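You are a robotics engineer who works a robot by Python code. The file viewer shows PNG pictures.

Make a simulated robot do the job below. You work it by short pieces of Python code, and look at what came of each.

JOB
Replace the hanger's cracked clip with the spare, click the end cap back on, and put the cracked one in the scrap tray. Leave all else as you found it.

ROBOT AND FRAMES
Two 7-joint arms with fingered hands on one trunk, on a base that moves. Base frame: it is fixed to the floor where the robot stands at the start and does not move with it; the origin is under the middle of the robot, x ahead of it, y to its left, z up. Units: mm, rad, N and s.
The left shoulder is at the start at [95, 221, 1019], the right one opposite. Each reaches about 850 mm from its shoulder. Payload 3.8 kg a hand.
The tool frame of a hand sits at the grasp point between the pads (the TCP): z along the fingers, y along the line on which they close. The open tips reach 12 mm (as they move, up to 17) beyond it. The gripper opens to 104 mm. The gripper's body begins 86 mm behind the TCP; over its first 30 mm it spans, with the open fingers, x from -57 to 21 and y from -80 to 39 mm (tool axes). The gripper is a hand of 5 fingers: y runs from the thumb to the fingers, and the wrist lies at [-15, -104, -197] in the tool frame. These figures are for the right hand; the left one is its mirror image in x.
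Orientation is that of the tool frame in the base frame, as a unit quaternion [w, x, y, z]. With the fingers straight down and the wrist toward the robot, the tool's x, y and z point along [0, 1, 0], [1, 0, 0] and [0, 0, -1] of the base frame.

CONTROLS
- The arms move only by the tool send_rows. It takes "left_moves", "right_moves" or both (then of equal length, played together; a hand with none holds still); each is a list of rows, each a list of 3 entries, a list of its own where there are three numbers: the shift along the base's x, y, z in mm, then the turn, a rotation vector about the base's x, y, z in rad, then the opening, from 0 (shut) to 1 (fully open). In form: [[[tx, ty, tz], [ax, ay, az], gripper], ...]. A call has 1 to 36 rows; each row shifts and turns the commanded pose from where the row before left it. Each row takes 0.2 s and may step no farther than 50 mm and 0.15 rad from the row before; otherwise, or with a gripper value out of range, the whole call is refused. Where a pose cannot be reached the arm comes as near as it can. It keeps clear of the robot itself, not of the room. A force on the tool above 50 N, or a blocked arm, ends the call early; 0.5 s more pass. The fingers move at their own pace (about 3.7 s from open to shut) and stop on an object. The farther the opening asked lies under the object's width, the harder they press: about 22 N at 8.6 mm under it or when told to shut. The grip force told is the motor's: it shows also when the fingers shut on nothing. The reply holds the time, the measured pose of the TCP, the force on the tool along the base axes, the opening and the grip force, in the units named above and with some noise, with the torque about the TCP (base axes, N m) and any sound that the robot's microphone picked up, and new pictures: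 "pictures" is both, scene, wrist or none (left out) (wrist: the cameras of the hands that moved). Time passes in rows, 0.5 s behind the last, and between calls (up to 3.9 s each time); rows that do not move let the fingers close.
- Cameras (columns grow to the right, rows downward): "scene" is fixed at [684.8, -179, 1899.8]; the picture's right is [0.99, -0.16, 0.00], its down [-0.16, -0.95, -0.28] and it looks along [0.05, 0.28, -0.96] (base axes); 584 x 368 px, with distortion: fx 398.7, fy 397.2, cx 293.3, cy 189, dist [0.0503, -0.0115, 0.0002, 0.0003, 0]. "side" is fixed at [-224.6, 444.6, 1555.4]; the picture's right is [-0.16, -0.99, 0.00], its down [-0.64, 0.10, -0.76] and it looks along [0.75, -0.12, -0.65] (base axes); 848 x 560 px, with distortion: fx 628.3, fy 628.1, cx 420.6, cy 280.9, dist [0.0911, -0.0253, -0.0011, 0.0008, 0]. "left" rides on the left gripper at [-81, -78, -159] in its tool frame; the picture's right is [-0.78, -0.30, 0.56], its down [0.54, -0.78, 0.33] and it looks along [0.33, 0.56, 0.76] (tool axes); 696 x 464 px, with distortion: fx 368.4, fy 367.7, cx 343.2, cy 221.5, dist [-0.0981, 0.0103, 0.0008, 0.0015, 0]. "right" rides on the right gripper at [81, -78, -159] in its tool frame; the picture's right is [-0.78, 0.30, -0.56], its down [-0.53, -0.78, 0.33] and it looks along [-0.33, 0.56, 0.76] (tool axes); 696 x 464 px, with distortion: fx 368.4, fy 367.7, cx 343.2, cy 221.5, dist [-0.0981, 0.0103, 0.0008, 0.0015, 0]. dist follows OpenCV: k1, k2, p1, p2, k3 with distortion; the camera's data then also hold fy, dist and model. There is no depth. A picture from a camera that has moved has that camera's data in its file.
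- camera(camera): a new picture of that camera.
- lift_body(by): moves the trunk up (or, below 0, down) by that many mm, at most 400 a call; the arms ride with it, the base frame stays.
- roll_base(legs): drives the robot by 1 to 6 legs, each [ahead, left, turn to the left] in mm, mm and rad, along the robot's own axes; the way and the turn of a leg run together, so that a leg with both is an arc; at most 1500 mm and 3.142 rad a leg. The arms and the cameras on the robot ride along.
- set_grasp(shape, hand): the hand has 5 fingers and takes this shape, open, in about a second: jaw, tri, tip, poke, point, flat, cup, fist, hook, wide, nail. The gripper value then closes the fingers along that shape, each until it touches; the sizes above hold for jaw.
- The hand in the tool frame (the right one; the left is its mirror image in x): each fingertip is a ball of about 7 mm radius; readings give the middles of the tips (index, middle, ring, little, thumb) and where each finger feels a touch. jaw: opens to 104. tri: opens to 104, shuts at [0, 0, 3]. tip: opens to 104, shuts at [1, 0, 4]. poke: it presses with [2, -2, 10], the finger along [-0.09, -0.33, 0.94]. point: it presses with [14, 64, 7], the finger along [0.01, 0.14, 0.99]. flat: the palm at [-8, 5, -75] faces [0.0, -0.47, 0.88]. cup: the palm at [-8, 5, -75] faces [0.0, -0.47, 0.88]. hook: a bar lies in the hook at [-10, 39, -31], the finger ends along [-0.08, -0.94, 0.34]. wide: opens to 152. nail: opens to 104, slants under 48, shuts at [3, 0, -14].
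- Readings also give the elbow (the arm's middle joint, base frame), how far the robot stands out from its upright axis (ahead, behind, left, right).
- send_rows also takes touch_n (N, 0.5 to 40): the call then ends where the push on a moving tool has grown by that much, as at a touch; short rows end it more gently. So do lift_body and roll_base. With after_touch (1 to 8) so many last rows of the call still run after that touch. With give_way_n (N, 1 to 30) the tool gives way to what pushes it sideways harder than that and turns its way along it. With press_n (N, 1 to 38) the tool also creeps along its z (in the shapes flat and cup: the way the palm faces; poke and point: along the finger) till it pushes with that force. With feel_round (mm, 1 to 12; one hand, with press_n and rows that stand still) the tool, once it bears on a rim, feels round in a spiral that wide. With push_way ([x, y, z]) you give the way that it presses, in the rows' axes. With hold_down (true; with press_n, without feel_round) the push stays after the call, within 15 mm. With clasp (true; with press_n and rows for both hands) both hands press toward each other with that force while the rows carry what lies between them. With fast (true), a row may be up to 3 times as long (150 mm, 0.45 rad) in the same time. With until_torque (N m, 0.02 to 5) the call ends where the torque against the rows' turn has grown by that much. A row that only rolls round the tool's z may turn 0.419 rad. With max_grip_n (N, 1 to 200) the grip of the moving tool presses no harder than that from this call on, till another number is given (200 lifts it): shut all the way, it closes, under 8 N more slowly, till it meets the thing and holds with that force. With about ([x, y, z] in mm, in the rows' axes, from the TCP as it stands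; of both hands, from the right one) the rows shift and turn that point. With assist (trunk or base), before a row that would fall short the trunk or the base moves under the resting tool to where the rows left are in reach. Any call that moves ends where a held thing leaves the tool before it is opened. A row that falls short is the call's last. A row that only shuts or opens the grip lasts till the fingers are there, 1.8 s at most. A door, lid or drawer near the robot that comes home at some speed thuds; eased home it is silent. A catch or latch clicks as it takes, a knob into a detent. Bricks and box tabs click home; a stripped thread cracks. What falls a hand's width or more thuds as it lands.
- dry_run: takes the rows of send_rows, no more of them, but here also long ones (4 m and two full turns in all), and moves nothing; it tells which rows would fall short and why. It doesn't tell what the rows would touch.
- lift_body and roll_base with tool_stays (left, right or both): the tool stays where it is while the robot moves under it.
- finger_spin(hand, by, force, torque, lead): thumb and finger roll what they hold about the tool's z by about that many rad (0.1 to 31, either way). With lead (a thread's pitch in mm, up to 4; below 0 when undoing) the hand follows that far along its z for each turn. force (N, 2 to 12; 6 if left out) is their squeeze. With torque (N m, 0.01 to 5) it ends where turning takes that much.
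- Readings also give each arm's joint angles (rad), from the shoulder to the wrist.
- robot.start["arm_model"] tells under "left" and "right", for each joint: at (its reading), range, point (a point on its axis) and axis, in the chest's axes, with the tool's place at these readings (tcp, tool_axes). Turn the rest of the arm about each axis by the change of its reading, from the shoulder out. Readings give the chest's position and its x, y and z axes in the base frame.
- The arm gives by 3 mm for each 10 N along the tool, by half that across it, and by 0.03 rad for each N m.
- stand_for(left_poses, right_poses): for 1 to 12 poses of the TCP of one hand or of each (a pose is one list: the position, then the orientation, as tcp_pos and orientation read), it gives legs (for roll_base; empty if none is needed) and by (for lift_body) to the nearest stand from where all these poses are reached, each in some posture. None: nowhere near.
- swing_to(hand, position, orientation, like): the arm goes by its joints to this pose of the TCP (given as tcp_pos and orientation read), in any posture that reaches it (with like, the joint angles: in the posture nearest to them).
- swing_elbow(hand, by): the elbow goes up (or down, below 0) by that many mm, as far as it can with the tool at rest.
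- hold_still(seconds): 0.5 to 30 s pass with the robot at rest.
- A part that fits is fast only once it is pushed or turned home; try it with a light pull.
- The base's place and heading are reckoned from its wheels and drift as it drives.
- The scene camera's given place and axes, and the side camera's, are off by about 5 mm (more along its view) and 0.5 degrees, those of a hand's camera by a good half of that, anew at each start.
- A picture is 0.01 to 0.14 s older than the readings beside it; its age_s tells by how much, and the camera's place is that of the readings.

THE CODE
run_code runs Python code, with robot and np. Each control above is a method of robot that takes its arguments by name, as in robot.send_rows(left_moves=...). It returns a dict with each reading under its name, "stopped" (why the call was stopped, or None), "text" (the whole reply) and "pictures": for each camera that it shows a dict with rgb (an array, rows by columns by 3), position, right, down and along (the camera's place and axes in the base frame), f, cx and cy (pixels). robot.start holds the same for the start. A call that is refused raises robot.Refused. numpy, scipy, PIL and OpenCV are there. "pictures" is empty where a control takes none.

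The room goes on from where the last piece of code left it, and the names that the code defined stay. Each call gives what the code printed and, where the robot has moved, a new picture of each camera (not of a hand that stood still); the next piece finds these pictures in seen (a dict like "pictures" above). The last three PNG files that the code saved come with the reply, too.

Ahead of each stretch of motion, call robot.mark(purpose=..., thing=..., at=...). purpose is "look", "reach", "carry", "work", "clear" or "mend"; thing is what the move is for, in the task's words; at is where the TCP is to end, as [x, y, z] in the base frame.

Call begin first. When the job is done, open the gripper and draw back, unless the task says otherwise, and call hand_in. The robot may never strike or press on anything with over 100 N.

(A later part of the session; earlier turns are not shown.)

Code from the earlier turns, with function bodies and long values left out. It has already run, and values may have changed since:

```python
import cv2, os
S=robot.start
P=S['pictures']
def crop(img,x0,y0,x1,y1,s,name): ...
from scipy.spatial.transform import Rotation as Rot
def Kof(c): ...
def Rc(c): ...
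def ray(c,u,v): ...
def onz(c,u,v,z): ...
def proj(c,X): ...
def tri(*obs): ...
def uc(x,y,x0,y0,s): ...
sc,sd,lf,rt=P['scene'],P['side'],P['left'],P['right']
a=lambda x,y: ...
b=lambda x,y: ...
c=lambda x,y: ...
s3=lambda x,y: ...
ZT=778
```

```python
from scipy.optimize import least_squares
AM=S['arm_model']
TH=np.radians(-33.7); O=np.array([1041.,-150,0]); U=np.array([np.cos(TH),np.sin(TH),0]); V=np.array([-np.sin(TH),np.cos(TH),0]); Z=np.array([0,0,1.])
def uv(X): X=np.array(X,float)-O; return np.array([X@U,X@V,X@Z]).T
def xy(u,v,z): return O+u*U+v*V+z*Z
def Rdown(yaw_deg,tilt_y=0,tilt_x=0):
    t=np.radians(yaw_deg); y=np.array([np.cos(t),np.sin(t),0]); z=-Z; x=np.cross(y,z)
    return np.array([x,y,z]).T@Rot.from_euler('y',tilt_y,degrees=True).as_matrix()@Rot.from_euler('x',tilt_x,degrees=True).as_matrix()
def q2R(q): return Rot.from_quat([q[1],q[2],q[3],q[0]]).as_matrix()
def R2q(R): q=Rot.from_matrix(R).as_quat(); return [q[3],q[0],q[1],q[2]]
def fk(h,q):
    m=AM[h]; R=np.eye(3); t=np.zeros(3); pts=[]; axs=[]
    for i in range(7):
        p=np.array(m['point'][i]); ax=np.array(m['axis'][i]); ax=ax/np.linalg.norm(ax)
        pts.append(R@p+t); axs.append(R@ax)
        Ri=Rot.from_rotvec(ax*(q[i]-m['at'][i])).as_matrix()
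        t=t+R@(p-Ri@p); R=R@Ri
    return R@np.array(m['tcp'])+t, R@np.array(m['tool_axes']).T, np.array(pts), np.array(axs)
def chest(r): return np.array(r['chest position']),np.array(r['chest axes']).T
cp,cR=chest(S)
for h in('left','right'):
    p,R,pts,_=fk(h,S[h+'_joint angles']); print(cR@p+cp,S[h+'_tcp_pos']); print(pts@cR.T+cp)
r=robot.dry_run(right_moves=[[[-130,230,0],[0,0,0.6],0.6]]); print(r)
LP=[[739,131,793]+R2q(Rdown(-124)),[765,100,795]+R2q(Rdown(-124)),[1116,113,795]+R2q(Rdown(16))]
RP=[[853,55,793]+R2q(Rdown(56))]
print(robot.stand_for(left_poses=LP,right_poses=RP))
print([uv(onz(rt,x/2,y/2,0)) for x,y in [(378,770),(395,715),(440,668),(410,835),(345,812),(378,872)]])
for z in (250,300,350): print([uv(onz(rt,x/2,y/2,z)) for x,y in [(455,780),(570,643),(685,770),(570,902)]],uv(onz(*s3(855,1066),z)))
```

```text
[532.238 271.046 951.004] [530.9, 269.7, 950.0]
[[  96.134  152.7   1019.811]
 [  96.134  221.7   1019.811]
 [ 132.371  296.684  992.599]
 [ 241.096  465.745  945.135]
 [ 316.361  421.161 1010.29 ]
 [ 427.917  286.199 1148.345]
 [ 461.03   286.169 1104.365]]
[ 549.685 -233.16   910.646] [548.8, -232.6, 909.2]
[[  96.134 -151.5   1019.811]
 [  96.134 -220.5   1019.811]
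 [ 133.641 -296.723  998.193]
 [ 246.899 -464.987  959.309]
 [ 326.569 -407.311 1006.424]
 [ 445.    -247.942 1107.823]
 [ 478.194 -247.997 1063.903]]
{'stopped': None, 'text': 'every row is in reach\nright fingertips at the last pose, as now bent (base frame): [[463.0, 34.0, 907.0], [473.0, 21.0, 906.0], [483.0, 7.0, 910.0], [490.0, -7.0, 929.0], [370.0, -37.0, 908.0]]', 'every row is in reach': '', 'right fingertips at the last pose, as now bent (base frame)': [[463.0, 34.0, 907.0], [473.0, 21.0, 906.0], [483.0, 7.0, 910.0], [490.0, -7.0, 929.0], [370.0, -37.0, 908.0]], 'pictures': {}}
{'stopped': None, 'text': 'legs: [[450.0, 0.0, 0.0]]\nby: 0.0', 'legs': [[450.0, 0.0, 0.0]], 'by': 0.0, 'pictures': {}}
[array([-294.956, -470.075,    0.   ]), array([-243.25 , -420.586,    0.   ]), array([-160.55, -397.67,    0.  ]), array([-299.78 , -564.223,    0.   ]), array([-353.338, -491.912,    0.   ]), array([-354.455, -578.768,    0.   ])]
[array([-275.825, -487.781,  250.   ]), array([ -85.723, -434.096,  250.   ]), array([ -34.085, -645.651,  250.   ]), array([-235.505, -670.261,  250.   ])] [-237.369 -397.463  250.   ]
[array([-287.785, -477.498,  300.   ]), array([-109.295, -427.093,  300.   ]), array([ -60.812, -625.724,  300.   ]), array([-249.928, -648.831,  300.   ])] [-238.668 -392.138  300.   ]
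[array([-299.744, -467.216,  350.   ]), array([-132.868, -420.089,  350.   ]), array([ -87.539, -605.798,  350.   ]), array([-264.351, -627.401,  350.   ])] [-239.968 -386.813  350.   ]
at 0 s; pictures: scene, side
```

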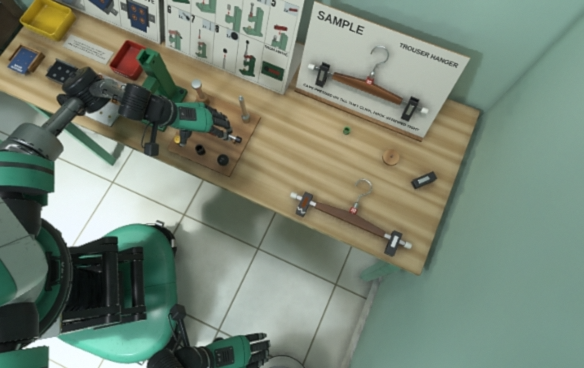

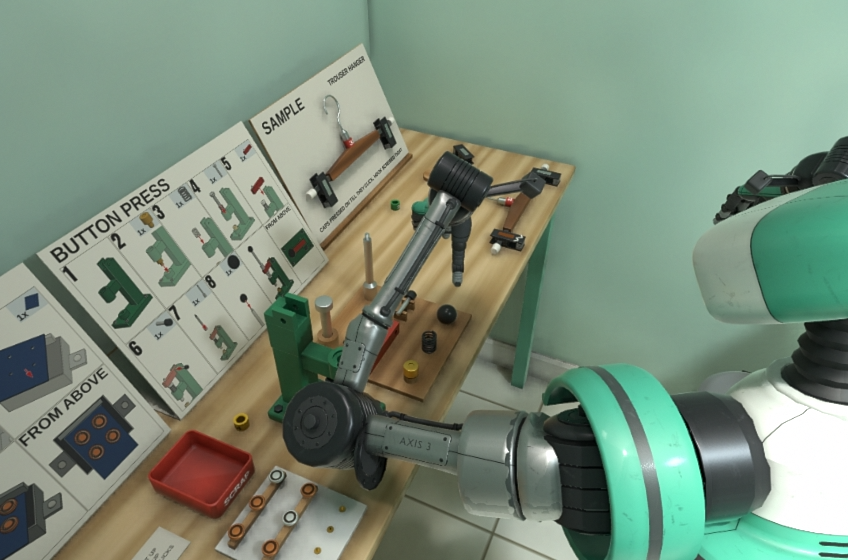

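```python
def jac(h,q):
    p,R,pts,axs=fk(h,q)
    J=np.zeros((6,7))
    for i in range(7): J[:3,i]=np.cross(axs[i],p-pts[i])/1000; J[3:,i]=axs[i]*0.3
    return p,R,pts,J
def ik(h,q0,pt,Rt,cp,cR,it=30):
    lo,hi=np.array(AM[h]['range']).T
    pt=cR.T@(np.array(pt)-cp); Rt=cR.T@Rt; q=np.array(q0,float)
    for k in range(it):
        p,R,pts,J=jac(h,q)
        e=np.r_[(pt-p)/1000,0.3*Rot.from_matrix(Rt@R.T).as_rotvec()]
        if np.linalg.norm(e)<2e-4: break
        W=np.ones(7)
        for _ in range(3):
            Jw=J*W; dq=W*(Jw.T@np.linalg.solve(Jw@Jw.T+1e-4*np.eye(6),e))
            bad=((q+dq<lo+.03)&(dq<0))|((q+dq>hi-.03)&(dq>0))
            if not bad.any(): break
            W[bad]=0
        q=np.clip(q+np.clip(dq,-.2,.2),lo+.03,hi-.03)
    return q,np.linalg.norm(e)*1000,pts@cR.T+cp
def chest_at(x,y,hd,lift,dx=0):
    Rz=Rot.from_euler('z',hd,degrees=True).as_matrix()
    return np.array([x,y,0])+Rz@np.array([59.7+dx,0,1031.5+lift]),Rz@cR
def track(h,q,poses,cp_,cR_,n=14,verbose=True):
    p,R,_,_=fk(h,q); p=cR_@p+cp_; R=cR_@R
    for name,pt,Rt in poses:
        rv=Rot.from_matrix(Rt@R.T).as_rotvec(); worst=0; umax=-1e9; zmin=1e9
        for s in np.linspace(0,1,n+1)[1:]:
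            q,e,pts=ik(h,q,p+(np.array(pt)-p)*s,Rot.from_rotvec(rv*s).as_matrix()@R,cp_,cR_); worst=max(worst,e); umax=max(umax,uv(pts[3])[0]); zmin=min(zmin,pts[3][2])
        p=np.array(pt,float);R=Rt
        if verbose: print(f' {h[0]} {name:7s} err {e:.0f}/{worst:.0f} q',np.round(q,2),'elbow uv',np.round(uv(pts[3])),'umax %.0f zmin %.0f'%(umax,zmin))
    return q
Lp=[('over',[739,131,950],Rdown(-124,0)),('cap',[739,131,793],Rdown(-124,12)),('capdn',xy(-500,90,789),Rdown(-124,12)),('clip',[765,100,795],Rdown(-124)),('up',xy(-400,200,880),Rdown(-90)),('spareup',[1116,113,870],Rdown(16)),('spare',[1116,113,795],Rdown(16))]
Rp=[('over',[853,55,930],Rdown(56)),('hold',[853,55,793],Rdown(56))]
for st in [(450,0,0,150),(450,-20,20,150),(480,-30,20,220),(500,-40,30,200),(450,0,10,250)]:
    cp_,cR_=chest_at(*st); print(st,uv([st[0],st[1],0]))
    track('left',S['left_joint angles'],Lp,cp_,cR_); track('right',S['right_joint angles'],Rp,cp_,cR_)
```

```text
(450, 0, 0, 150) [-574.912 -203.12     0.   ]
 l over    err 0/0 q [ 0.67  0.97 -0.4   2.47  1.8  -1.67 -0.96] elbow uv [-674.  278. 1016.] umax -652 zmin 1016
 l cap     err 0/0 q [ 0.15  1.08 -0.45  2.37  1.4  -1.21 -1.47] elbow uv [-752.  246. 1018.] umax -683 zmin 1016
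 l capdn   err 0/0 q [-0.16  1.87 -0.45  2.48  1.93 -0.5  -1.91] elbow uv [-726.  302. 1223.] umax -726 zmin 1026
 l clip    err 0/0 q [-1.01  2.33  0.68  2.18  2.16 -0.59 -1.44] elbow uv [-550.  319. 1202.] umax -550 zmin 1172
 l up      err 0/0 q [-0.43  1.49  0.45  2.24  1.93 -1.04 -1.14] elbow uv [-768.  285. 1144.] umax -566 zmin 1144
 l spareup err 49/49 q [-0.95  2.53  0.92  1.73  1.01 -0.93  1.67] elbow uv [-495.  295. 1231.] umax -495 zmin 1164
 l spare   err 83/83 q [-0.95  2.53  0.76  1.76  0.88 -0.78  1.83] elbow uv [-497.  297. 1227.] umax -496 zmin 1227
 r over    err 0/0 q [ 1.23  0.54 -1.15  2.26 -2.31  1.38 -2.62] elbow uv [-119. -318. 1020.] umax -107 zmin 1020
 r hold    err 0/0 q [ 1.02  0.58 -1.33  2.09 -2.58  1.08 -2.68] elbow uv [-149. -350.  979.] umax -121 zmin 979
(450, -20, 20, 150) [-563.815 -219.759    0.   ]
 l over    err 0/0 q [ 1.05  0.55 -0.82  2.16  1.72 -1.84 -1.04] elbow uv [-678.  224.  993.] umax -678 zmin 993
 l cap     err 0/0 q [ 0.7   0.72 -0.91  2.11  1.39 -1.48 -1.54] elbow uv [-761.  180.  960.] umax -685 zmin 960
 l capdn   err 0/0 q [ 0.51  1.08 -0.77  2.27  1.53 -1.35 -1.72] elbow uv [-853.  179. 1022.] umax -768 zmin 963
 l clip    err 0/0 q [ 0.87  0.47 -1.01  1.89  1.37 -1.66 -1.35] elbow uv [-678.  182.  948.] umax -678 zmin 948
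 l up      err 0/0 q [ 0.86  0.76 -0.63  1.95  1.55 -1.59 -1.07] elbow uv [-753.  213.  992.] umax -685 zmin 951
 l spareup err 0/0 q [ 1.25 -0.16 -0.87  1.04  0.16 -1.32  0.78] elbow uv [-485.  144. 1019.] umax -485 zmin 970
 l spare   err 0/0 q [ 1.19 -0.19 -0.91  0.88  0.11 -1.14  0.82] elbow uv [-486.  130. 1005.] umax -485 zmin 1005
 r over    err 10/10 q [ 0.96  0.88 -0.86  2.48 -2.35  1.44 -2.5 ] elbow uv [ -76. -284. 1020.] umax -43 zmin 1020
 r hold    err 0/8 q [ 0.58  0.87 -0.93  2.32 -2.74  1.12 -2.58] elbow uv [-117. -337.  976.] umax -83 zmin 976
(480, -30, 20, 220) [-533.308 -211.433    0.   ]
 l over    err 0/0 q [ 0.85  0.67 -0.85  2.23  1.57 -1.75 -1.19] elbow uv [-702.  211. 1043.] umax -702 zmin 1043
 l cap     err 0/0 q [ 0.56  0.77 -0.94  2.04  1.3  -1.35 -1.69] elbow uv [-760.  168. 1026.] umax -708 zmin 1026
 l capdn   err 0/0 q [ 0.39  1.1  -0.84  2.16  1.45 -1.21 -1.88] elbow uv [-837.  172. 1091.] umax -766 zmin 1029
 l clip    err 0/0 q [ 0.72  0.52 -1.03  1.85  1.26 -1.56 -1.49] elbow uv [-682.  169. 1003.] umax -682 zmin 1003
 l up      err 0/0 q [ 0.68  0.83 -0.63  1.95  1.49 -1.46 -1.2 ] elbow uv [-760.  199. 1054.] umax -689 zmin 1006
 l spareup err 0/0 q [ 1.02 -0.14 -0.79  1.14 -0.02 -1.25  0.74] elbow uv [-484.  127. 1038.] umax -484 zmin 1004
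 l spare   err 0/0 q [ 1.   -0.17 -0.82  0.91 -0.06 -1.04  0.8 ] elbow uv [-481.  115. 1034.] umax -481 zmin 1033
 r over    err 6/8 q [ 0.73  0.83 -0.96  2.47 -2.67  1.35 -2.49] elbow uv [ -75. -298. 1051.] umax -13 zmin 1051
 r hold    err 52/52 q [ 0.53  0.78 -1.03  2.18 -2.83  1.03 -2.59] elbow uv [ -64. -329. 1074.] umax -34 zmin 1045
(500, -40, 30, 200) [-511.12  -208.656    0.   ]
 l over    err 0/0 q [ 0.98  0.51 -0.95  2.17  1.61 -1.83 -1.19] elbow uv [-696.  193. 1023.] umax -696 zmin 1023
 l cap     err 0/0 q [ 0.7   0.66 -1.05  2.02  1.32 -1.46 -1.7 ] elbow uv [-761.  144.  998.] umax -702 zmin 998
 l capdn   err 0/0 q [ 0.57  0.99 -0.95  2.15  1.44 -1.38 -1.88] elbow uv [-844.  137. 1049.] umax -767 zmin 1001
 l clip    err 0/0 q [ 0.82  0.41 -1.14  1.82  1.29 -1.63 -1.49] elbow uv [-682.  151.  984.] umax -682 zmin 984
 l up      err 0/0 q [ 0.85  0.67 -0.77  1.89  1.48 -1.58 -1.21] elbow uv [-749.  179. 1024.] umax -688 zmin 987
 l spareup err 0/0 q [ 1.09 -0.28 -0.9   1.04  0.04 -1.24  0.72] elbow uv [-482.  117. 1039.] umax -482 zmin 995
 l spare   err 0/0 q [ 1.06 -0.31 -0.94  0.82 -0.   -1.02  0.77] elbow uv [-478.  104. 1034.] umax -478 zmin 1034
 r over    err 59/59 q [ 0.37  0.52 -0.55  2.44 -2.79  1.62 -2.75] elbow uv [-132. -239.  961.] umax 16 zmin 947
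 r hold    err 52/56 q [ 0.96  1.09 -1.42  2.34 -2.79  1.12 -2.21] elbow uv [   7. -232. 1122.] umax 13 zmin 970
(450, 0, 10, 250) [-574.912 -203.12     0.   ]
 l over    err 0/0 q [ 0.73  0.77 -0.79  2.23  1.5  -1.63 -1.18] elbow uv [-706.  238. 1075.] umax -706 zmin 1075
 l cap     err 0/0 q [ 0.46  0.81 -0.88  1.99  1.27 -1.21 -1.67] elbow uv [-754.  201. 1057.] umax -711 zmin 1057
 l capdn   err 0/0 q [ 0.25  1.13 -0.8   2.12  1.42 -1.04 -1.84] elbow uv [-823.  217. 1124.] umax -760 zmin 1060
 l clip    err 0/0 q [ 0.64  0.57 -0.96  1.8   1.24 -1.44 -1.48] elbow uv [-678.  194. 1031.] umax -678 zmin 1031
 l up      err 0/0 q [ 0.52  0.94 -0.56  1.97  1.49 -1.3  -1.19] elbow uv [-768.  232. 1095.] umax -686 zmin 1035
 l spareup err 0/0 q [ 0.98 -0.06 -0.67  1.1  -0.08 -1.21  0.79] elbow uv [-487.  136. 1058.] umax -487 zmin 1026
 l spare   err 0/0 q [ 0.98 -0.11 -0.7   0.84 -0.13 -0.98  0.87] elbow uv [-478.  124. 1060.] umax -478 zmin 1057
 r over    err 0/0 q [ 0.95  0.8  -1.18  2.3  -2.57  1.15 -2.58] elbow uv [-116. -335. 1099.] umax -76 zmin 1099
 r hold    err 0/0 q [ 0.78  0.73 -1.3   1.98 -2.81  0.84 -2.6 ] elbow uv [-149. -341. 1063.] umax -119 zmin 1063
at 0 s; pictures: none, as the robot has not moved
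```

```python
robot.mark(purpose="reach",thing="hanger",at=[853,55,900])
r=robot.lift_body(by=270,tool_stays="both"); print(r['text'])
```

```text
time_s: 4.6
left_tcp_pos: [531.7, 270.8, 948.9]
left_orientation: [0.0, 0.707, 0.707, 0.0]
left_contact_force: [-0.1, -0.1, 0.8]
left_wrist_torque: [0.04, 0.0, 0.0]
left_opening: 103.7
left_grasp_force: 0.1
left_shape: jaw
left_fingertips: [[-6.0, 57.4, 2.5], [11.3, 58.7, 4.3], [28.1, 60.2, -0.3], [43.5, 56.7, -19.2], [0.1, -59.0, 1.5]]
left_joint angles: [0.572, 0.909, -0.749, 1.723, 0.639, -1.047, 0.663]
left_elbow: [135.2, 440.5, 1159.6]
right_tcp_pos: [549.1, -232.5, 907.7]
right_orientation: [0.0, 0.707, 0.707, -0.001]
right_contact_force: [-0.1, -0.8, 0.2]
right_wrist_torque: [-0.01, 0.02, 0.0]
right_opening: 103.6
right_grasp_force: 0.1
right_shape: jaw
right_fingertips: [[5.9, 57.9, 3.6], [-11.5, 58.6, 4.2], [-27.5, 59.5, -0.2], [-42.8, 56.8, -18.9], [0.1, -59.2, 1.5]]
right_joint angles: [0.784, 0.846, -1.093, 1.585, -2.545, 0.934, -2.304]
right_elbow: [172.7, -417.8, 1169.9]
trunk travel left (down, up): [-384.0, 72.0]
robot x, y, heading: [-1.4, -2.0, -0.001]
stands out: [625.0, 364.0, 518.0, 499.0]
chest position: [-24.5, 0.9, 1313.8]
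chest axes: [[0.9999, 0.0, -0.0153], [0.0, 1.0, 0.0], [0.0153, 0.0, 0.9999]]
at 5 s; pictures: scene, side
```

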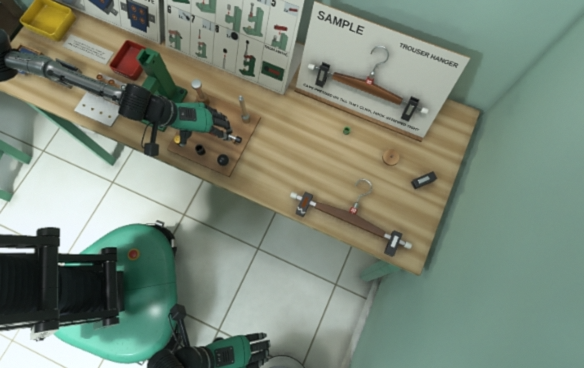

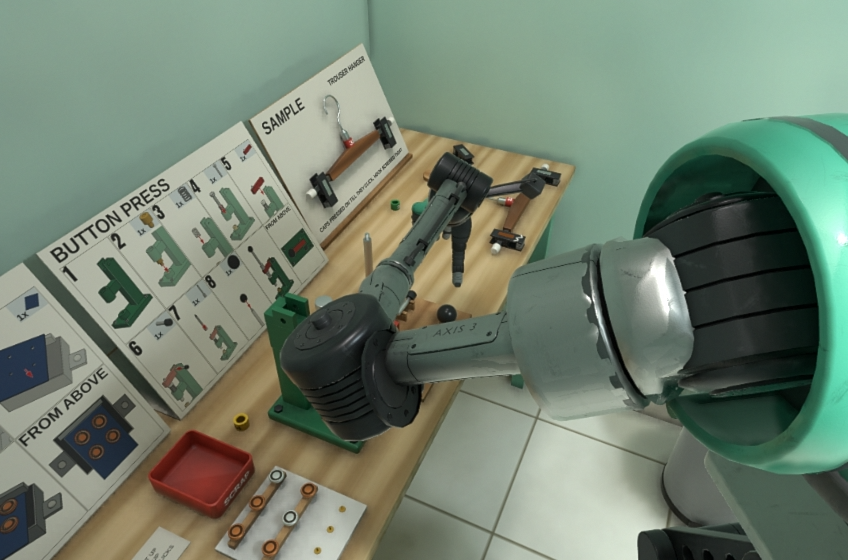

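```python
last=r
cp,cR=chest(r); c0=cp-np.array([-1.4,-2,0])
def chest_at(x,y,hd):
    Rz=Rot.from_euler('z',hd,degrees=True).as_matrix()
    return np.array([x,y,0])+Rz@c0,Rz@cR
print(robot.stand_for(left_poses=LP,right_poses=RP)['text'])
for st in [(540,-20,5),(560,-30,10),(580,-30,15),(600,-30,10),(570,-10,20)]:
    cp_,cR_=chest_at(*st); print(st,uv([st[0],st[1],0]))
    track('left',r['left_joint angles'],Lp,cp_,cR_); track('right',r['right_joint angles'],Rp,cp_,cR_)
crop(seen['scene']['rgb'],0,180,260,368,5,'c1.png')
crop(seen['side']['rgb'],560,380,848,560,4,'c2.png')
```

```text
legs: [[450.0, 0.0, 0.0]]
by: -300.0
(540, -20, 5) [-488.939 -169.823    0.   ]
 l over    err 0/0 q [ 0.5   1.1  -1.    2.26  1.59 -1.31 -1.32] elbow uv [-705.  264. 1185.] umax -678 zmin 1169
 l cap     err 0/0 q [ 0.26  1.01 -1.12  1.93  1.43 -0.91 -1.77] elbow uv [-717.  232. 1143.] umax -708 zmin 1143
 l capdn   err 0/0 q [ 0.11  1.27 -1.11  2.    1.6  -0.75 -2.01] elbow uv [-767.  242. 1204.] umax -722 zmin 1147
 l clip    err 0/0 q [ 0.42  0.78 -1.15  1.77  1.39 -1.18 -1.54] elbow uv [-654.  223. 1109.] umax -654 zmin 1109
 l up      err 0/0 q [ 0.32  1.25 -0.87  1.92  1.74 -0.95 -1.36] elbow uv [-744.  258. 1211.] umax -662 zmin 1115
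 l spareup err 0/0 q [ 0.66  0.19 -0.81  1.2   0.06 -1.15  0.94] elbow uv [-490.  162. 1093.] umax -490 zmin 1086
 l spare   err 0/0 q [ 0.66  0.11 -0.85  0.92 -0.   -0.92  1.  ] elbow uv [-473.  142. 1090.] umax -473 zmin 1090
 r over    err 0/0 q [ 0.74  0.62 -1.38  2.12 -2.66  1.08 -2.55] elbow uv [-114. -335. 1126.] umax -92 zmin 1126
 r hold    err 4/4 q [ 0.47  0.51 -1.33  1.75 -2.82  0.79 -2.7 ] elbow uv [-169. -344. 1075.] umax -116 zmin 1075
(560, -30, 10) [-466.751 -167.046    0.   ]
 l over    err 0/0 q [ 0.52  1.06 -1.02  2.26  1.58 -1.36 -1.35] elbow uv [-711.  246. 1177.] umax -693 zmin 1169
 l cap     err 0/0 q [ 0.28  0.98 -1.14  1.92  1.42 -0.97 -1.81] elbow uv [-723.  213. 1139.] umax -713 zmin 1139
 l capdn   err 0/0 q [ 0.14  1.25 -1.12  1.99  1.58 -0.82 -2.05] elbow uv [-775.  220. 1199.] umax -728 zmin 1143
 l clip    err 0/0 q [ 0.43  0.75 -1.18  1.77  1.37 -1.22 -1.58] elbow uv [-658.  208. 1105.] umax -658 zmin 1105
 l up      err 0/0 q [ 0.36  1.19 -0.88  1.91  1.71 -1.02 -1.38] elbow uv [-747.  238. 1197.] umax -666 zmin 1111
 l spareup err 0/0 q [ 0.64  0.15 -0.83  1.22  0.05 -1.15  0.9 ] elbow uv [-489.  151. 1089.] umax -489 zmin 1082
 l spare   err 0/0 q [ 0.64  0.07 -0.87  0.94 -0.01 -0.92  0.96] elbow uv [-473.  133. 1087.] umax -473 zmin 1086
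 r over    err 0/0 q [ 0.68  0.66 -1.37  2.2  -2.76  1.13 -2.44] elbow uv [ -81. -317. 1123.] umax -52 zmin 1123
 r hold    err 40/40 q [ 0.58  0.61 -1.44  1.82 -2.83  0.9  -2.5 ] elbow uv [ -76. -302. 1129.] umax -54 zmin 1113
(580, -30, 15) [-450.112 -155.949    0.   ]
 l over    err 0/0 q [ 0.55  1.   -1.06  2.26  1.55 -1.41 -1.36] elbow uv [-714.  235. 1166.] umax -712 zmin 1166
 l cap     err 0/0 q [ 0.31  0.94 -1.17  1.92  1.39 -1.02 -1.83] elbow uv [-728.  200. 1132.] umax -717 zmin 1132
 l capdn   err 0/0 q [ 0.19  1.21 -1.15  1.99  1.54 -0.89 -2.06] elbow uv [-784.  204. 1190.] umax -733 zmin 1135
 l clip    err 0/0 q [ 0.45  0.71 -1.21  1.78  1.34 -1.26 -1.59] elbow uv [-662.  198. 1100.] umax -662 zmin 1100
 l up      err 0/0 q [ 0.4   1.12 -0.91  1.91  1.66 -1.09 -1.39] elbow uv [-750.  225. 1183.] umax -670 zmin 1105
 l spareup err 0/0 q [ 0.63  0.09 -0.86  1.23  0.02 -1.15  0.87] elbow uv [-488.  144. 1084.] umax -488 zmin 1076
 l spare   err 0/0 q [ 0.62  0.01 -0.89  0.94 -0.04 -0.92  0.93] elbow uv [-473.  127. 1084.] umax -473 zmin 1082
 r over    err 0/0 q [ 0.89  0.75 -1.62  2.29 -2.83  1.13 -2.15] elbow uv [ -24. -270. 1162.] umax -20 zmin 1137
 r hold    err 55/108 q [ 0.7   0.77 -1.6   1.89 -2.83  0.72 -2.3 ] elbow uv [ -80. -300. 1094.] umax -4 zmin 1094
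(600, -30, 10) [-433.473 -144.852    0.   ]
 l over    err 0/0 q [ 0.43  1.16 -1.01  2.38  1.53 -1.29 -1.33] elbow uv [-704.  263. 1193.] umax -662 zmin 1170
 l cap     err 0/0 q [ 0.2   1.06 -1.15  2.02  1.37 -0.89 -1.79] elbow uv [-712.  233. 1152.] umax -706 zmin 1152
 l capdn   err 0/0 q [ 0.06  1.33 -1.15  2.06  1.56 -0.72 -2.07] elbow uv [-755.  240. 1217.] umax -716 zmin 1157
 l clip    err 0/0 q [ 0.34  0.82 -1.18  1.89  1.31 -1.17 -1.54] elbow uv [-653.  226. 1110.] umax -653 zmin 1110
 l up      err 0/0 q [ 0.26  1.31 -0.89  2.03  1.73 -0.91 -1.4 ] elbow uv [-738.  257. 1225.] umax -661 zmin 1117
 l spareup err 0/0 q [ 0.51  0.21 -0.8   1.43 -0.   -1.22  0.91] elbow uv [-491.  166. 1068.] umax -491 zmin 1067
 l spare   err 0/0 q [ 0.5   0.15 -0.84  1.18 -0.07 -1.01  0.97] elbow uv [-482.  151. 1064.] umax -482 zmin 1064
 r over    err 0/0 q [ 0.91  0.66 -1.67  2.28 -2.83  1.14 -2.16] elbow uv [ -24. -271. 1155.] umax -19 zmin 1128
 r hold    err 45/72 q [ 0.74  0.64 -1.68  1.87 -2.83  0.69 -2.3 ] elbow uv [ -79. -300. 1091.] umax -2 zmin 1091
(570, -10, 20) [-469.529 -144.858    0.   ]
 l over    err 0/0 q [ 0.65  0.82 -1.14  2.17  1.53 -1.48 -1.34] elbow uv [-716.  229. 1144.] umax -716 zmin 1144
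 l cap     err 0/0 q [ 0.41  0.8  -1.24  1.85  1.37 -1.09 -1.81] elbow uv [-738.  190. 1111.] umax -719 zmin 1111
 l capdn   err 0/0 q [ 0.3   1.08 -1.21  1.95  1.48 -1.   -2.01] elbow uv [-804.  191. 1161.] umax -743 zmin 1114
 l clip    err 0/0 q [ 0.53  0.56 -1.28  1.68  1.33 -1.3  -1.59] elbow uv [-666.  189. 1089.] umax -666 zmin 1089
 l up      err 0/0 q [ 0.51  0.94 -0.98  1.84  1.58 -1.18 -1.34] elbow uv [-757.  218. 1153.] umax -674 zmin 1093
 l spareup err 0/0 q [ 0.7  -0.08 -0.91  1.02  0.01 -1.08  0.86] elbow uv [-485.  132. 1102.] umax -485 zmin 1080
 l spare   err 0/0 q [ 0.72 -0.19 -0.94  0.66 -0.05 -0.82  0.93] elbow uv [-460.  113. 1111.] umax -460 zmin 1102
 r over    err 6/6 q [ 1.15  0.88 -1.85  2.36 -2.81  1.04 -1.96] elbow uv [  -8. -235. 1217.] umax -8 zmin 1155
 r hold    err 40/98 q [ 0.48  0.78 -1.37  1.93 -2.81  0.79 -2.43] elbow uv [ -71. -283. 1113.] umax -11 zmin 1113
at 5 s; pictures: scene, side, c1.png, c2.png
```

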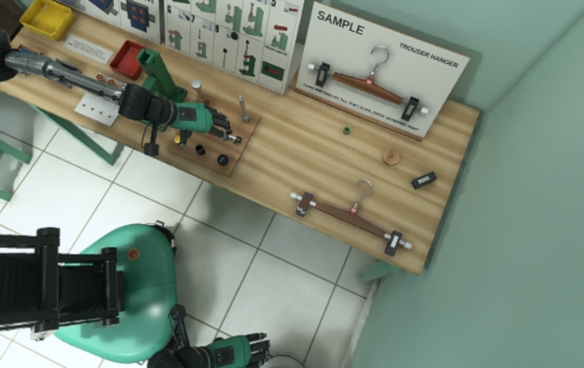

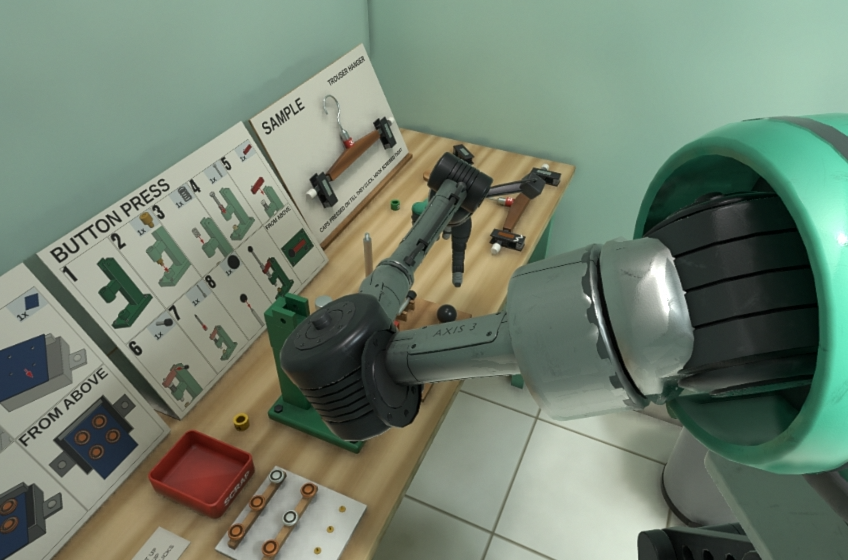

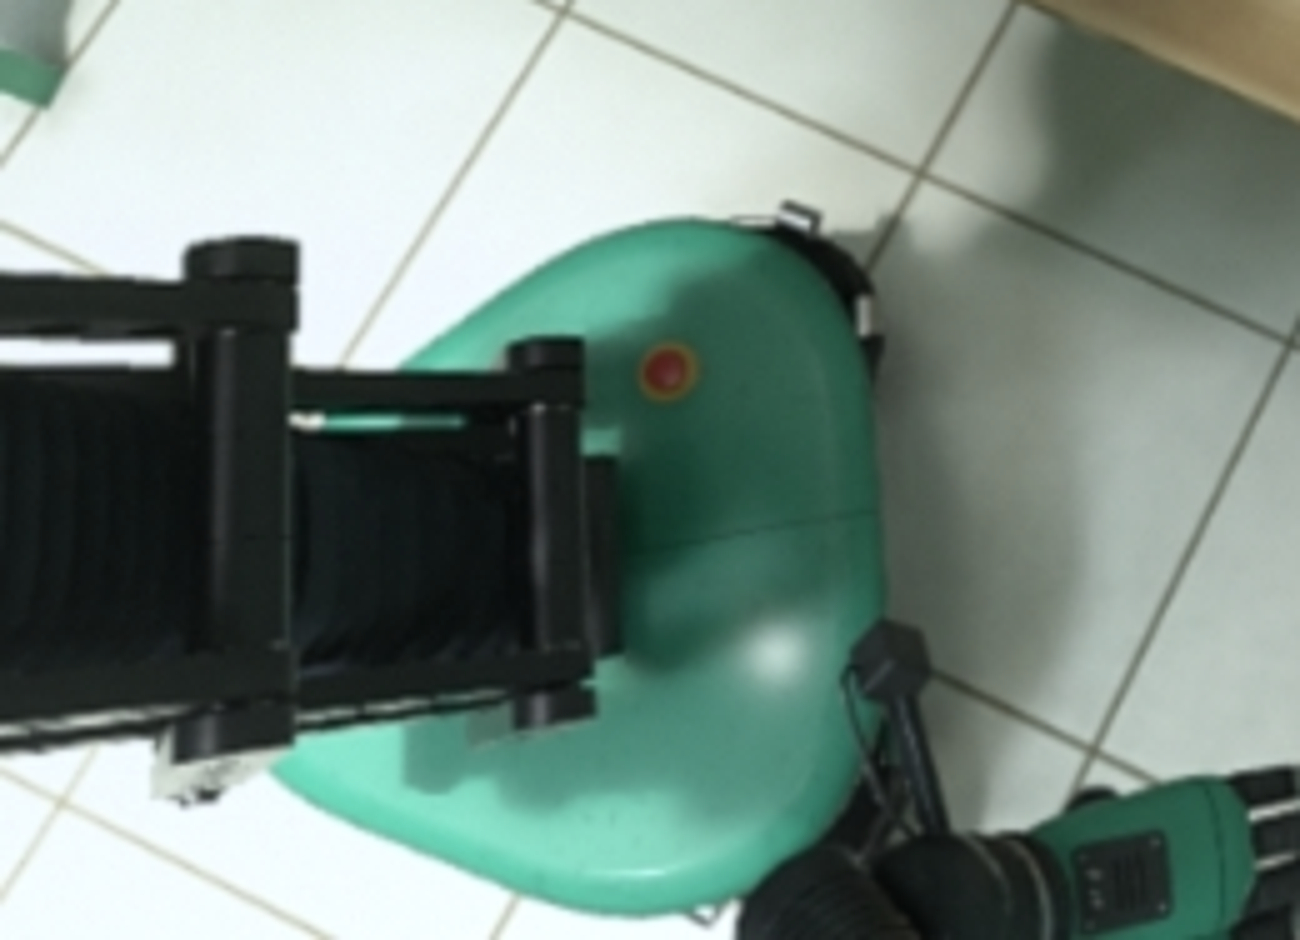

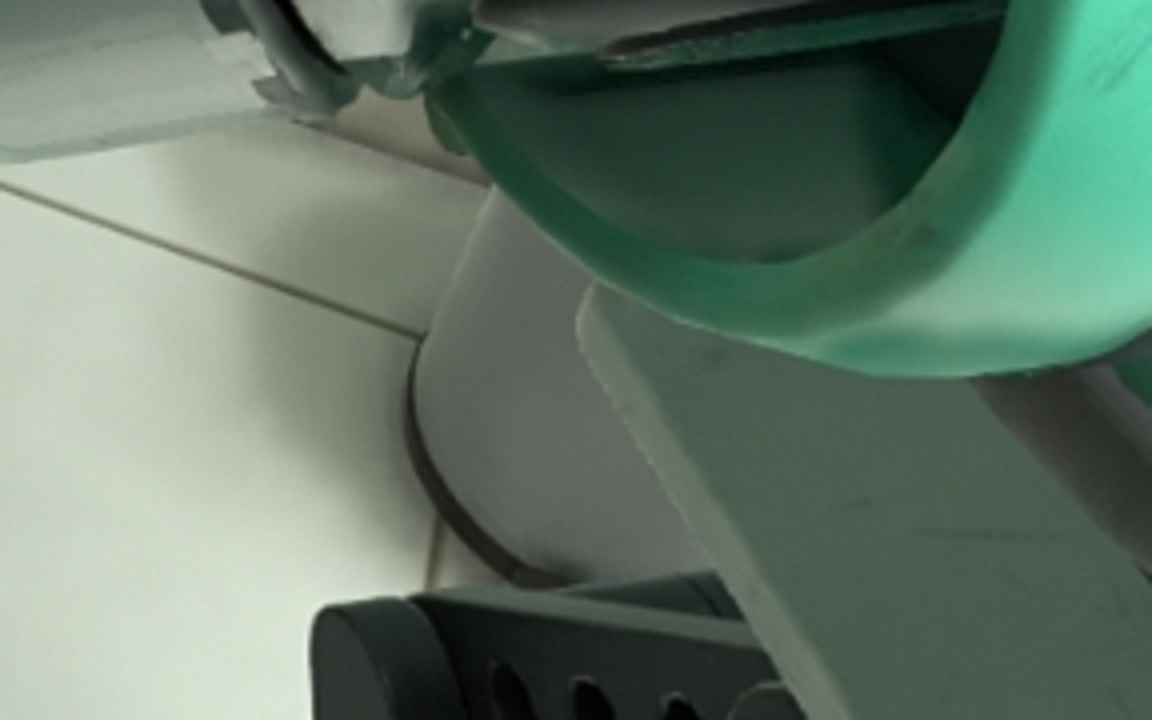

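```python
def sweep(h,q,pt,Rt,cp_,cR_,step=0.15,n=10):
    rg=AM[h]['range']; AM[h]['range']=[[-9,9]]*7
    q,e,pts=ik(h,q,pt,Rt,cp_,cR_,100); out=[]
    for sg in(-1,1):
        qq=q.copy(); prev=None; o=[]
        for k in range(n):
            J=jac(h,qq)[3]; nv=np.linalg.svd(J)[2][-1]
            nv=nv*np.sign(nv[1])*sg if prev is None else nv*np.sign(nv@prev)
            prev=nv; qq,e,pts2=ik(h,qq+nv*step,pt,Rt,cp_,cR_); o.append((qq.copy(),pts2[3]))
        out=(o[::-1]+[(q,pts[3])]) if sg<0 else out+o
    AM[h]['range']=rg; lo,hi=np.array(rg).T
    for qq,el in out: print('  ',np.round(qq,2),np.round(uv(el)),'margin %.2f'%min((qq-lo).min(),(hi-qq).min()))
for st in [(540,-20,5),(560,-30,12)]:
    print(st); sweep('right',[0.47,0.51,-1.33,1.75,-2.82,0.79,-2.7],[853,55,793],Rdown(56),*chest_at(*st),n=6)
k=lambda x,y:(sc,*uc(x,y,0,180,5))
print(tri(k(243,245),(sd,*uc(345,605,560,380,4))))
for p in [(250,510),(555,530),(610,555)]:
    o,d=ray(*k(*p)); print(o+d*(-2-o[1])/d[1])
for z in (650,700,750,800): print(onz(*k(298,245),z),onz(*k(290,745),z))
print('bin',[onz(sd,*uc(x,y,560,380,4),10) for x,y in [(415,350),(404,410),(425,490),(480,560),(530,590)]])
```

```text
(540, -20, 5)
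   [ 0.02  0.29 -0.81  1.75 -2.89  0.9  -3.22] [-283. -364. 1027.] margin -0.22
   [ 0.09  0.34 -0.89  1.75 -2.88  0.88 -3.13] [-262. -365. 1033.] margin -0.13
   [ 0.16  0.39 -0.98  1.75 -2.87  0.86 -3.04] [-241. -364. 1039.] margin -0.04
   [ 0.23  0.43 -1.06  1.75 -2.86  0.85 -2.95] [-222. -361. 1046.] margin -0.00
   [ 0.3   0.46 -1.15  1.75 -2.86  0.83 -2.86] [-204. -357. 1055.] margin 0.00
   [ 0.38  0.49 -1.24  1.75 -2.86  0.81 -2.77] [-187. -352. 1064.] margin 0.01
   [ 0.46  0.51 -1.33  1.75 -2.85  0.79 -2.69] [-171. -345. 1073.] margin 0.01
   [ 0.54  0.52 -1.42  1.75 -2.86  0.77 -2.6 ] [-157. -338. 1084.] margin 0.01
   [ 0.62  0.53 -1.51  1.75 -2.86  0.75 -2.51] [-144. -330. 1094.] margin 0.00
   [ 0.7   0.53 -1.6   1.75 -2.87  0.74 -2.43] [-132. -321. 1106.] margin -0.00
   [ 0.77  0.53 -1.69  1.75 -2.87  0.72 -2.34] [-122. -311. 1117.] margin -0.01
   [ 0.85  0.52 -1.78  1.75 -2.88  0.71 -2.25] [-113. -301. 1129.] margin -0.02
   [ 0.93  0.5  -1.87  1.75 -2.9   0.69 -2.16] [-105. -289. 1141.] margin -0.04
(560, -30, 12)
   [-0.08  0.34 -0.77  1.84 -3.01  0.89 -3.09] [-248. -365. 1030.] margin -0.14
   [-0.02  0.39 -0.85  1.84 -3.    0.88 -2.99] [-226. -363. 1035.] margin -0.14
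   [ 0.05  0.44 -0.93  1.84 -3.    0.87 -2.9 ] [-205. -360. 1040.] margin -0.14
   [ 0.13  0.49 -1.02  1.84 -3.    0.86 -2.81] [-186. -355. 1047.] margin -0.13
   [ 0.2   0.52 -1.1   1.84 -2.99  0.85 -2.72] [-168. -349. 1054.] margin -0.13
   [ 0.28  0.55 -1.19  1.84 -2.99  0.84 -2.63] [-151. -342. 1062.] margin -0.13
   [ 0.36  0.58 -1.28  1.84 -3.    0.83 -2.54] [-135. -334. 1071.] margin -0.13
   [ 0.44  0.59 -1.37  1.84 -3.    0.82 -2.46] [-121. -325. 1080.] margin -0.14
   [ 0.52  0.6  -1.46  1.84 -3.    0.82 -2.38] [-109. -315. 1090.] margin -0.14
   [ 0.6   0.61 -1.55  1.84 -3.01  0.81 -2.29] [ -97. -305. 1100.] margin -0.14
   [ 0.69  0.61 -1.65  1.84 -3.01  0.8  -2.21] [ -87. -294. 1111.] margin -0.15
   [ 0.77  0.6  -1.74  1.84 -3.02  0.79 -2.12] [ -78. -282. 1122.] margin -0.15
   [ 0.85  0.58 -1.83  1.84 -3.02  0.78 -2.04] [ -70. -269. 1134.] margin -0.16
(array([ 99.051, 125.141, 868.008]), [8.6, 8.6])
[ 40.734  -2.    766.442]
[ 63.676  -2.    443.952]
[ 10.001  -2.    218.336]
[  1.69  175.524 650.   ] [  -1.    -123.261  650.   ]
[ 29.019 161.341 700.   ] [  26.437 -125.491  700.   ]
[ 56.347 147.158 750.   ] [  53.873 -127.721  750.   ]
[ 83.676 132.975 800.   ] [  81.31  -129.951  800.   ]
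bin [array([ 680.619, -386.012,   10.   ]), array([ 637.99 , -357.287,   10.   ]), array([ 580.669, -343.774,   10.   ]), array([ 529.897, -355.574,   10.   ]), array([ 506.632, -376.889,   10.   ])]
at 5 s; pictures: none, as the robot has not moved
```

```python
def chest_m(x,y,hd,lift,pitch):
    Rz=Rot.from_euler('z',hd,degrees=True).as_matrix(); Ry=Rot.from_euler('y',pitch).as_matrix()
    return np.array([x,y,0])+Rz@(np.array([-27.5,0,754+lift])+Ry@np.array([0,0,290.5])),Rz@Ry
for st in [(475,-20,6,150,.145),(475,-20,6,150,.02),(475,-20,6,190,.10),(485,-28,12,170,.12)]:
    cp_,cR_=chest_m(*st); print(st,uv([st[0],st[1],0]))
    track('left',last['left_joint angles'],Lp,cp_,cR_); track('right',last['right_joint angles'],Rp,cp_,cR_)
```

```text
(475, -20, 6, 150, 0.145) [-543.016 -205.888    0.   ]
 l over    err 0/0 q [ 0.83  1.02 -0.77  2.31  1.85 -1.58 -1.11] elbow uv [-698.  261. 1067.] umax -698 zmin 1031
 l cap     err 0/0 q [ 0.48  1.1  -0.91  2.2   1.53 -1.15 -1.56] elbow uv [-751.  234. 1047.] umax -704 zmin 1047
 l capdn   err 0/0 q [ 0.29  1.51 -0.89  2.32  1.74 -0.9  -1.84] elbow uv [-809.  237. 1147.] umax -757 zmin 1053
 l clip    err 0/0 q [ 0.65  0.81 -0.97  2.01  1.49 -1.43 -1.34] elbow uv [-675.  226. 1003.] umax -675 zmin 1003
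 l up      err 0/0 q [ 0.55  1.28 -0.63  2.05  1.83 -1.22 -1.16] elbow uv [-771.  249. 1103.] umax -683 zmin 1009
 l spareup err 0/0 q [ 1.05  0.24 -0.9   1.29  0.29 -1.37  0.92] elbow uv [-489.  187. 1022.] umax -489 zmin 1011
 l spare   err 0/0 q [ 0.98  0.21 -0.94  1.15  0.23 -1.2   0.96] elbow uv [-491.  172. 1004.] umax -489 zmin 1004
 r over    err 0/0 q [ 1.06  0.61 -1.16  2.23 -2.35  1.33 -2.58] elbow uv [-107. -319. 1039.] umax -107 zmin 1027
 r hold    err 0/0 q [ 0.85  0.62 -1.33  2.04 -2.62  1.03 -2.62] elbow uv [-135. -345.  997.] umax -109 zmin 997
(475, -20, 6, 150, 0.02) [-543.016 -205.888    0.   ]
 l over    err 0/0 q [ 0.78  0.96 -0.84  2.17  1.84 -1.6  -1.18] elbow uv [-705.  241. 1073.] umax -705 zmin 1050
 l cap     err 0/0 q [ 0.45  1.03 -0.95  2.07  1.57 -1.19 -1.6 ] elbow uv [-755.  214. 1044.] umax -710 zmin 1044
 l capdn   err 0/0 q [ 0.26  1.39 -0.9   2.2   1.74 -1.01 -1.84] elbow uv [-823.  216. 1124.] umax -761 zmin 1049
 l clip    err 0/0 q [ 0.62  0.76 -1.01  1.86  1.53 -1.44 -1.41] elbow uv [-678.  207. 1013.] umax -678 zmin 1013
 l up      err 0/0 q [ 0.56  1.16 -0.71  1.91  1.79 -1.29 -1.18] elbow uv [-768.  232. 1090.] umax -686 zmin 1018
 l spareup err 0/0 q [ 1.02  0.17 -0.94  1.06  0.34 -1.25  0.89] elbow uv [-490.  158. 1052.] umax -490 zmin 1031
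 l spare   err 0/0 q [ 0.97  0.11 -0.98  0.87  0.29 -1.07  0.92] elbow uv [-485.  139. 1036.] umax -485 zmin 1036
 r over    err 0/0 q [ 1.    0.6  -1.2   2.11 -2.29  1.24 -2.63] elbow uv [-129. -334. 1059.] umax -128 zmin 1052
 r hold    err 0/0 q [ 0.8   0.59 -1.35  1.91 -2.53  0.96 -2.67] elbow uv [-156. -351. 1014.] umax -130 zmin 1014
(475, -20, 6, 190, 0.1) [-543.016 -205.888    0.   ]
 l over    err 0/0 q [ 0.76  1.   -0.86  2.23  1.76 -1.52 -1.21] elbow uv [-708.  249. 1102.] umax -708 zmin 1077
 l cap     err 0/0 q [ 0.45  1.03 -0.98  2.06  1.5  -1.11 -1.64] elbow uv [-747.  220. 1074.] umax -713 zmin 1074
 l capdn   err 0/0 q [ 0.27  1.37 -0.95  2.17  1.68 -0.93 -1.88] elbow uv [-809.  226. 1151.] umax -753 zmin 1078
 l clip    err 0/0 q [ 0.61  0.77 -1.04  1.87  1.46 -1.37 -1.44] elbow uv [-675.  212. 1039.] umax -675 zmin 1039
 l up      err 0/0 q [ 0.53  1.2  -0.73  1.95  1.77 -1.18 -1.22] elbow uv [-767.  240. 1126.] umax -682 zmin 1044
 l spareup err 0/0 q [ 0.98  0.18 -0.89  1.14  0.25 -1.25  0.91] elbow uv [-491.  165. 1057.] umax -491 zmin 1043
 l spare   err 0/0 q [ 0.93  0.12 -0.93  0.94  0.19 -1.05  0.95] elbow uv [-484.  145. 1045.] umax -484 zmin 1045
 r over    err 0/0 q [ 0.97  0.62 -1.23  2.15 -2.41  1.22 -2.61] elbow uv [-122. -334. 1073.] umax -122 zmin 1073
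 r hold    err 0/0 q [ 0.78  0.59 -1.36  1.9  -2.65  0.92 -2.64] elbow uv [-153. -348. 1032.] umax -124 zmin 1032
(485, -28, 12, 170, 0.12) [-530.258 -206.995    0.   ]
 l over    err 0/0 q [ 0.85  0.9  -0.88  2.22  1.78 -1.62 -1.18] elbow uv [-705.  236. 1072.] umax -705 zmin 1054
 l cap     err 0/0 q [ 0.53  0.97 -0.99  2.08  1.5  -1.22 -1.63] elbow uv [-756.  203. 1044.] umax -711 zmin 1044
 l capdn   err 0/0 q [ 0.36  1.32 -0.94  2.2   1.66 -1.06 -1.86] elbow uv [-826.  203. 1119.] umax -762 zmin 1048
 l clip    err 0/0 q [ 0.69  0.7  -1.06  1.89  1.46 -1.46 -1.43] elbow uv [-679.  200. 1014.] umax -679 zmin 1014
 l up      err 0/0 q [ 0.65  1.09 -0.74  1.94  1.72 -1.31 -1.2 ] elbow uv [-767.  224. 1086.] umax -687 zmin 1019
 l spareup err 0/0 q [ 1.04  0.1  -0.94  1.14  0.27 -1.27  0.88] elbow uv [-490.  159. 1045.] umax -490 zmin 1026
 l spare   err 0/0 q [ 0.98  0.05 -0.98  0.96  0.21 -1.08  0.91] elbow uv [-486.  141. 1030.] umax -486 zmin 1030
 r over    err 0/0 q [ 0.97  0.71 -1.17  2.29 -2.43  1.3  -2.5 ] elbow uv [ -87. -313. 1058.] umax -86 zmin 1052
 r hold    err 0/0 q [ 0.77  0.7  -1.33  2.06 -2.71  1.   -2.52] elbow uv [-115. -335. 1019.] umax -89 zmin 1019
at 5 s; pictures: none, as the robot has not moved
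```

```python
st=(450,-15,0,210,.08); cp_,cR_=chest_m(*st); print(st,uv([st[0],st[1],0]))
Lp[2]=('capdn',xy(-470,90,789),Rdown(-124,12))
track('left',last['left_joint angles'],Lp,cp_,cR_); track('right',last['right_joint angles'],Rp,cp_,cR_)
r=robot.set_grasp(shape='tip',hand='left'); r=robot.set_grasp(shape='tri',hand='right'); last=r
print(r['text'])
def pose(h,r=None):
    r=r or last; return np.array(r[h+'_tcp_pos'],float),q2R(r[h+'_orientation'])
def seg(p0,R0,p1,R1,g,n=None,vmax=35,wmax=0.13,ease=True):
    d=np.array(p1,float)-p0; rv=Rot.from_matrix(R1@R0.T).as_rotvec()
    if n is None: n=int(max(1,np.ceil(np.linalg.norm(d)/vmax),np.ceil(np.linalg.norm(rv)/wmax)))+(1 if ease else 0)
    w=np.ones(n)
    if ease and n>2: w[0]=w[-1]=.5
    w/=w.sum()
    return [[(d*k).tolist(),(rv*k).tolist(),float(g)] for k in w]
off=np.array([451.,-13,0])
pl=np.array([739,131,960.])-40*U-off; pr=np.array([853,55,960.])-off
Lr=seg(*pose('left'),pl,Rdown(-124,0),0.4,n=18); Rr=seg(*pose('right'),pr,Rdown(56),0.6,n=18)
print(robot.dry_run(left_moves=Lr,right_moves=Rr)['text'])
track('left',last['left_joint angles'],[('ready',pl,Rdown(-124))],*chest(last));track('right',last['right_joint angles'],[('ready',pr,Rdown(56))],*chest(last))
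print(Rdown(-124,12)[:,2]@U)
```

```text
(450, -15, 0, 210, 0.08) [-566.589 -215.599    0.   ]
 l over    err 0/0 q [ 0.68  1.08 -0.84  2.18  1.75 -1.44 -1.26] elbow uv [-710.  252. 1132.] umax -704 zmin 1100
 l cap     err 0/0 q [ 0.39  1.06 -0.96  1.98  1.54 -1.03 -1.68] elbow uv [-739.  226. 1099.] umax -714 zmin 1099
 l capdn   err 0/0 q [ 0.26  1.27 -0.94  2.05  1.67 -0.92 -1.85] elbow uv [-780.  235. 1147.] umax -742 zmin 1102
 l clip    err 0/0 q [ 0.58  0.81 -1.02  1.78  1.5  -1.3  -1.48] elbow uv [-669.  215. 1065.] umax -669 zmin 1065
 l up      err 0/0 q [ 0.46  1.26 -0.74  1.89  1.82 -1.08 -1.27] elbow uv [-761.  248. 1159.] umax -677 zmin 1070
 l spareup err 0/0 q [ 0.96  0.24 -0.87  1.04  0.26 -1.17  0.93] elbow uv [-490.  158. 1082.] umax -490 zmin 1068
 l spare   err 0/0 q [ 0.94  0.15 -0.91  0.78  0.2  -0.95  0.96] elbow uv [-477.  134. 1074.] umax -477 zmin 1074
 r over    err 0/0 q [ 0.99  0.5  -1.28  1.96 -2.35  1.12 -2.76] elbow uv [-169. -354. 1092.] umax -168 zmin 1091
 r hold    err 0/0 q [ 0.82  0.45 -1.4   1.68 -2.53  0.83 -2.82] elbow uv [-202. -358. 1050.] umax -171 zmin 1050
time_s: 6.4
left_tcp_pos: [531.3, 269.8, 949.6]
left_orientation: [0.0, 0.707, 0.708, 0.0]
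left_contact_force: [0.6, 0.3, 1.0]
left_wrist_torque: [0.01, 0.01, -0.01]
left_opening: 103.8
left_grasp_force: 0.1
left_shape: tip
left_fingertips: [[-0.2, 57.5, 1.5], [9.0, -4.2, -47.2], [25.2, -7.0, -55.3], [37.1, -8.4, -61.5], [-0.6, -61.4, 2.6]]
left_joint angles: [0.572, 0.911, -0.749, 1.724, 0.639, -1.049, 0.663]
left_elbow: [135.2, 440.5, 1159.6]
right_tcp_pos: [549.0, -233.2, 909.3]
right_orientation: [0.0, 0.707, 0.707, 0.0]
right_contact_force: [0.1, 0.5, -0.9]
right_wrist_torque: [0.01, 0.03, 0.03]
right_opening: 101.8
right_grasp_force: 0.0
right_shape: tri
right_fingertips: [[7.8, 57.8, 2.4], [-8.3, 58.9, 3.1], [-25.4, -7.6, -51.4], [-37.0, -9.2, -56.2], [0.1, -59.2, 1.5]]
right_joint angles: [0.784, 0.848, -1.091, 1.587, -2.545, 0.935, -2.304]
right_elbow: [171.4, -422.9, 1171.2]
trunk travel left (down, up): [-384.0, 72.0]
robot x, y, heading: [-1.4, -2.0, -0.001]
stands out: [625.0, 364.0, 519.0, 500.0]
chest position: [-24.5, 0.9, 1313.7]
chest axes: [[0.9999, 0.0, -0.0154], [0.0, 1.0, 0.0], [0.0154, 0.0, 0.9999]]
every row is in reach
left fingertips at the last pose, as now bent (base frame): [[222.0, 119.0, 959.0], [264.0, 165.0, 1008.0], [279.0, 159.0, 1016.0], [290.0, 154.0, 1022.0], [288.0, 217.0, 959.0]]
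right fingertips at the last pose, as now bent (base frame): [[428.0, 120.0, 958.0], [443.0, 111.0, 957.0], [419.0, 47.0, 1013.0], [428.0, 39.0, 1017.0], [369.0, 19.0, 959.0]]
 l ready   err 0/0 q [ 0.52  1.15 -0.91  2.15  1.7  -1.33 -1.39] elbow uv [-1133.     1.  1199.] umax -1098 zmin 1169
 r ready   err 0/0 q [ 0.92  0.49 -1.32  1.85 -2.35  1.02 -2.8 ] elbow uv [-571. -600. 1152.] umax -568 zmin 1152
0.20790884081574448
at 6 s; pictures: scene, side
```

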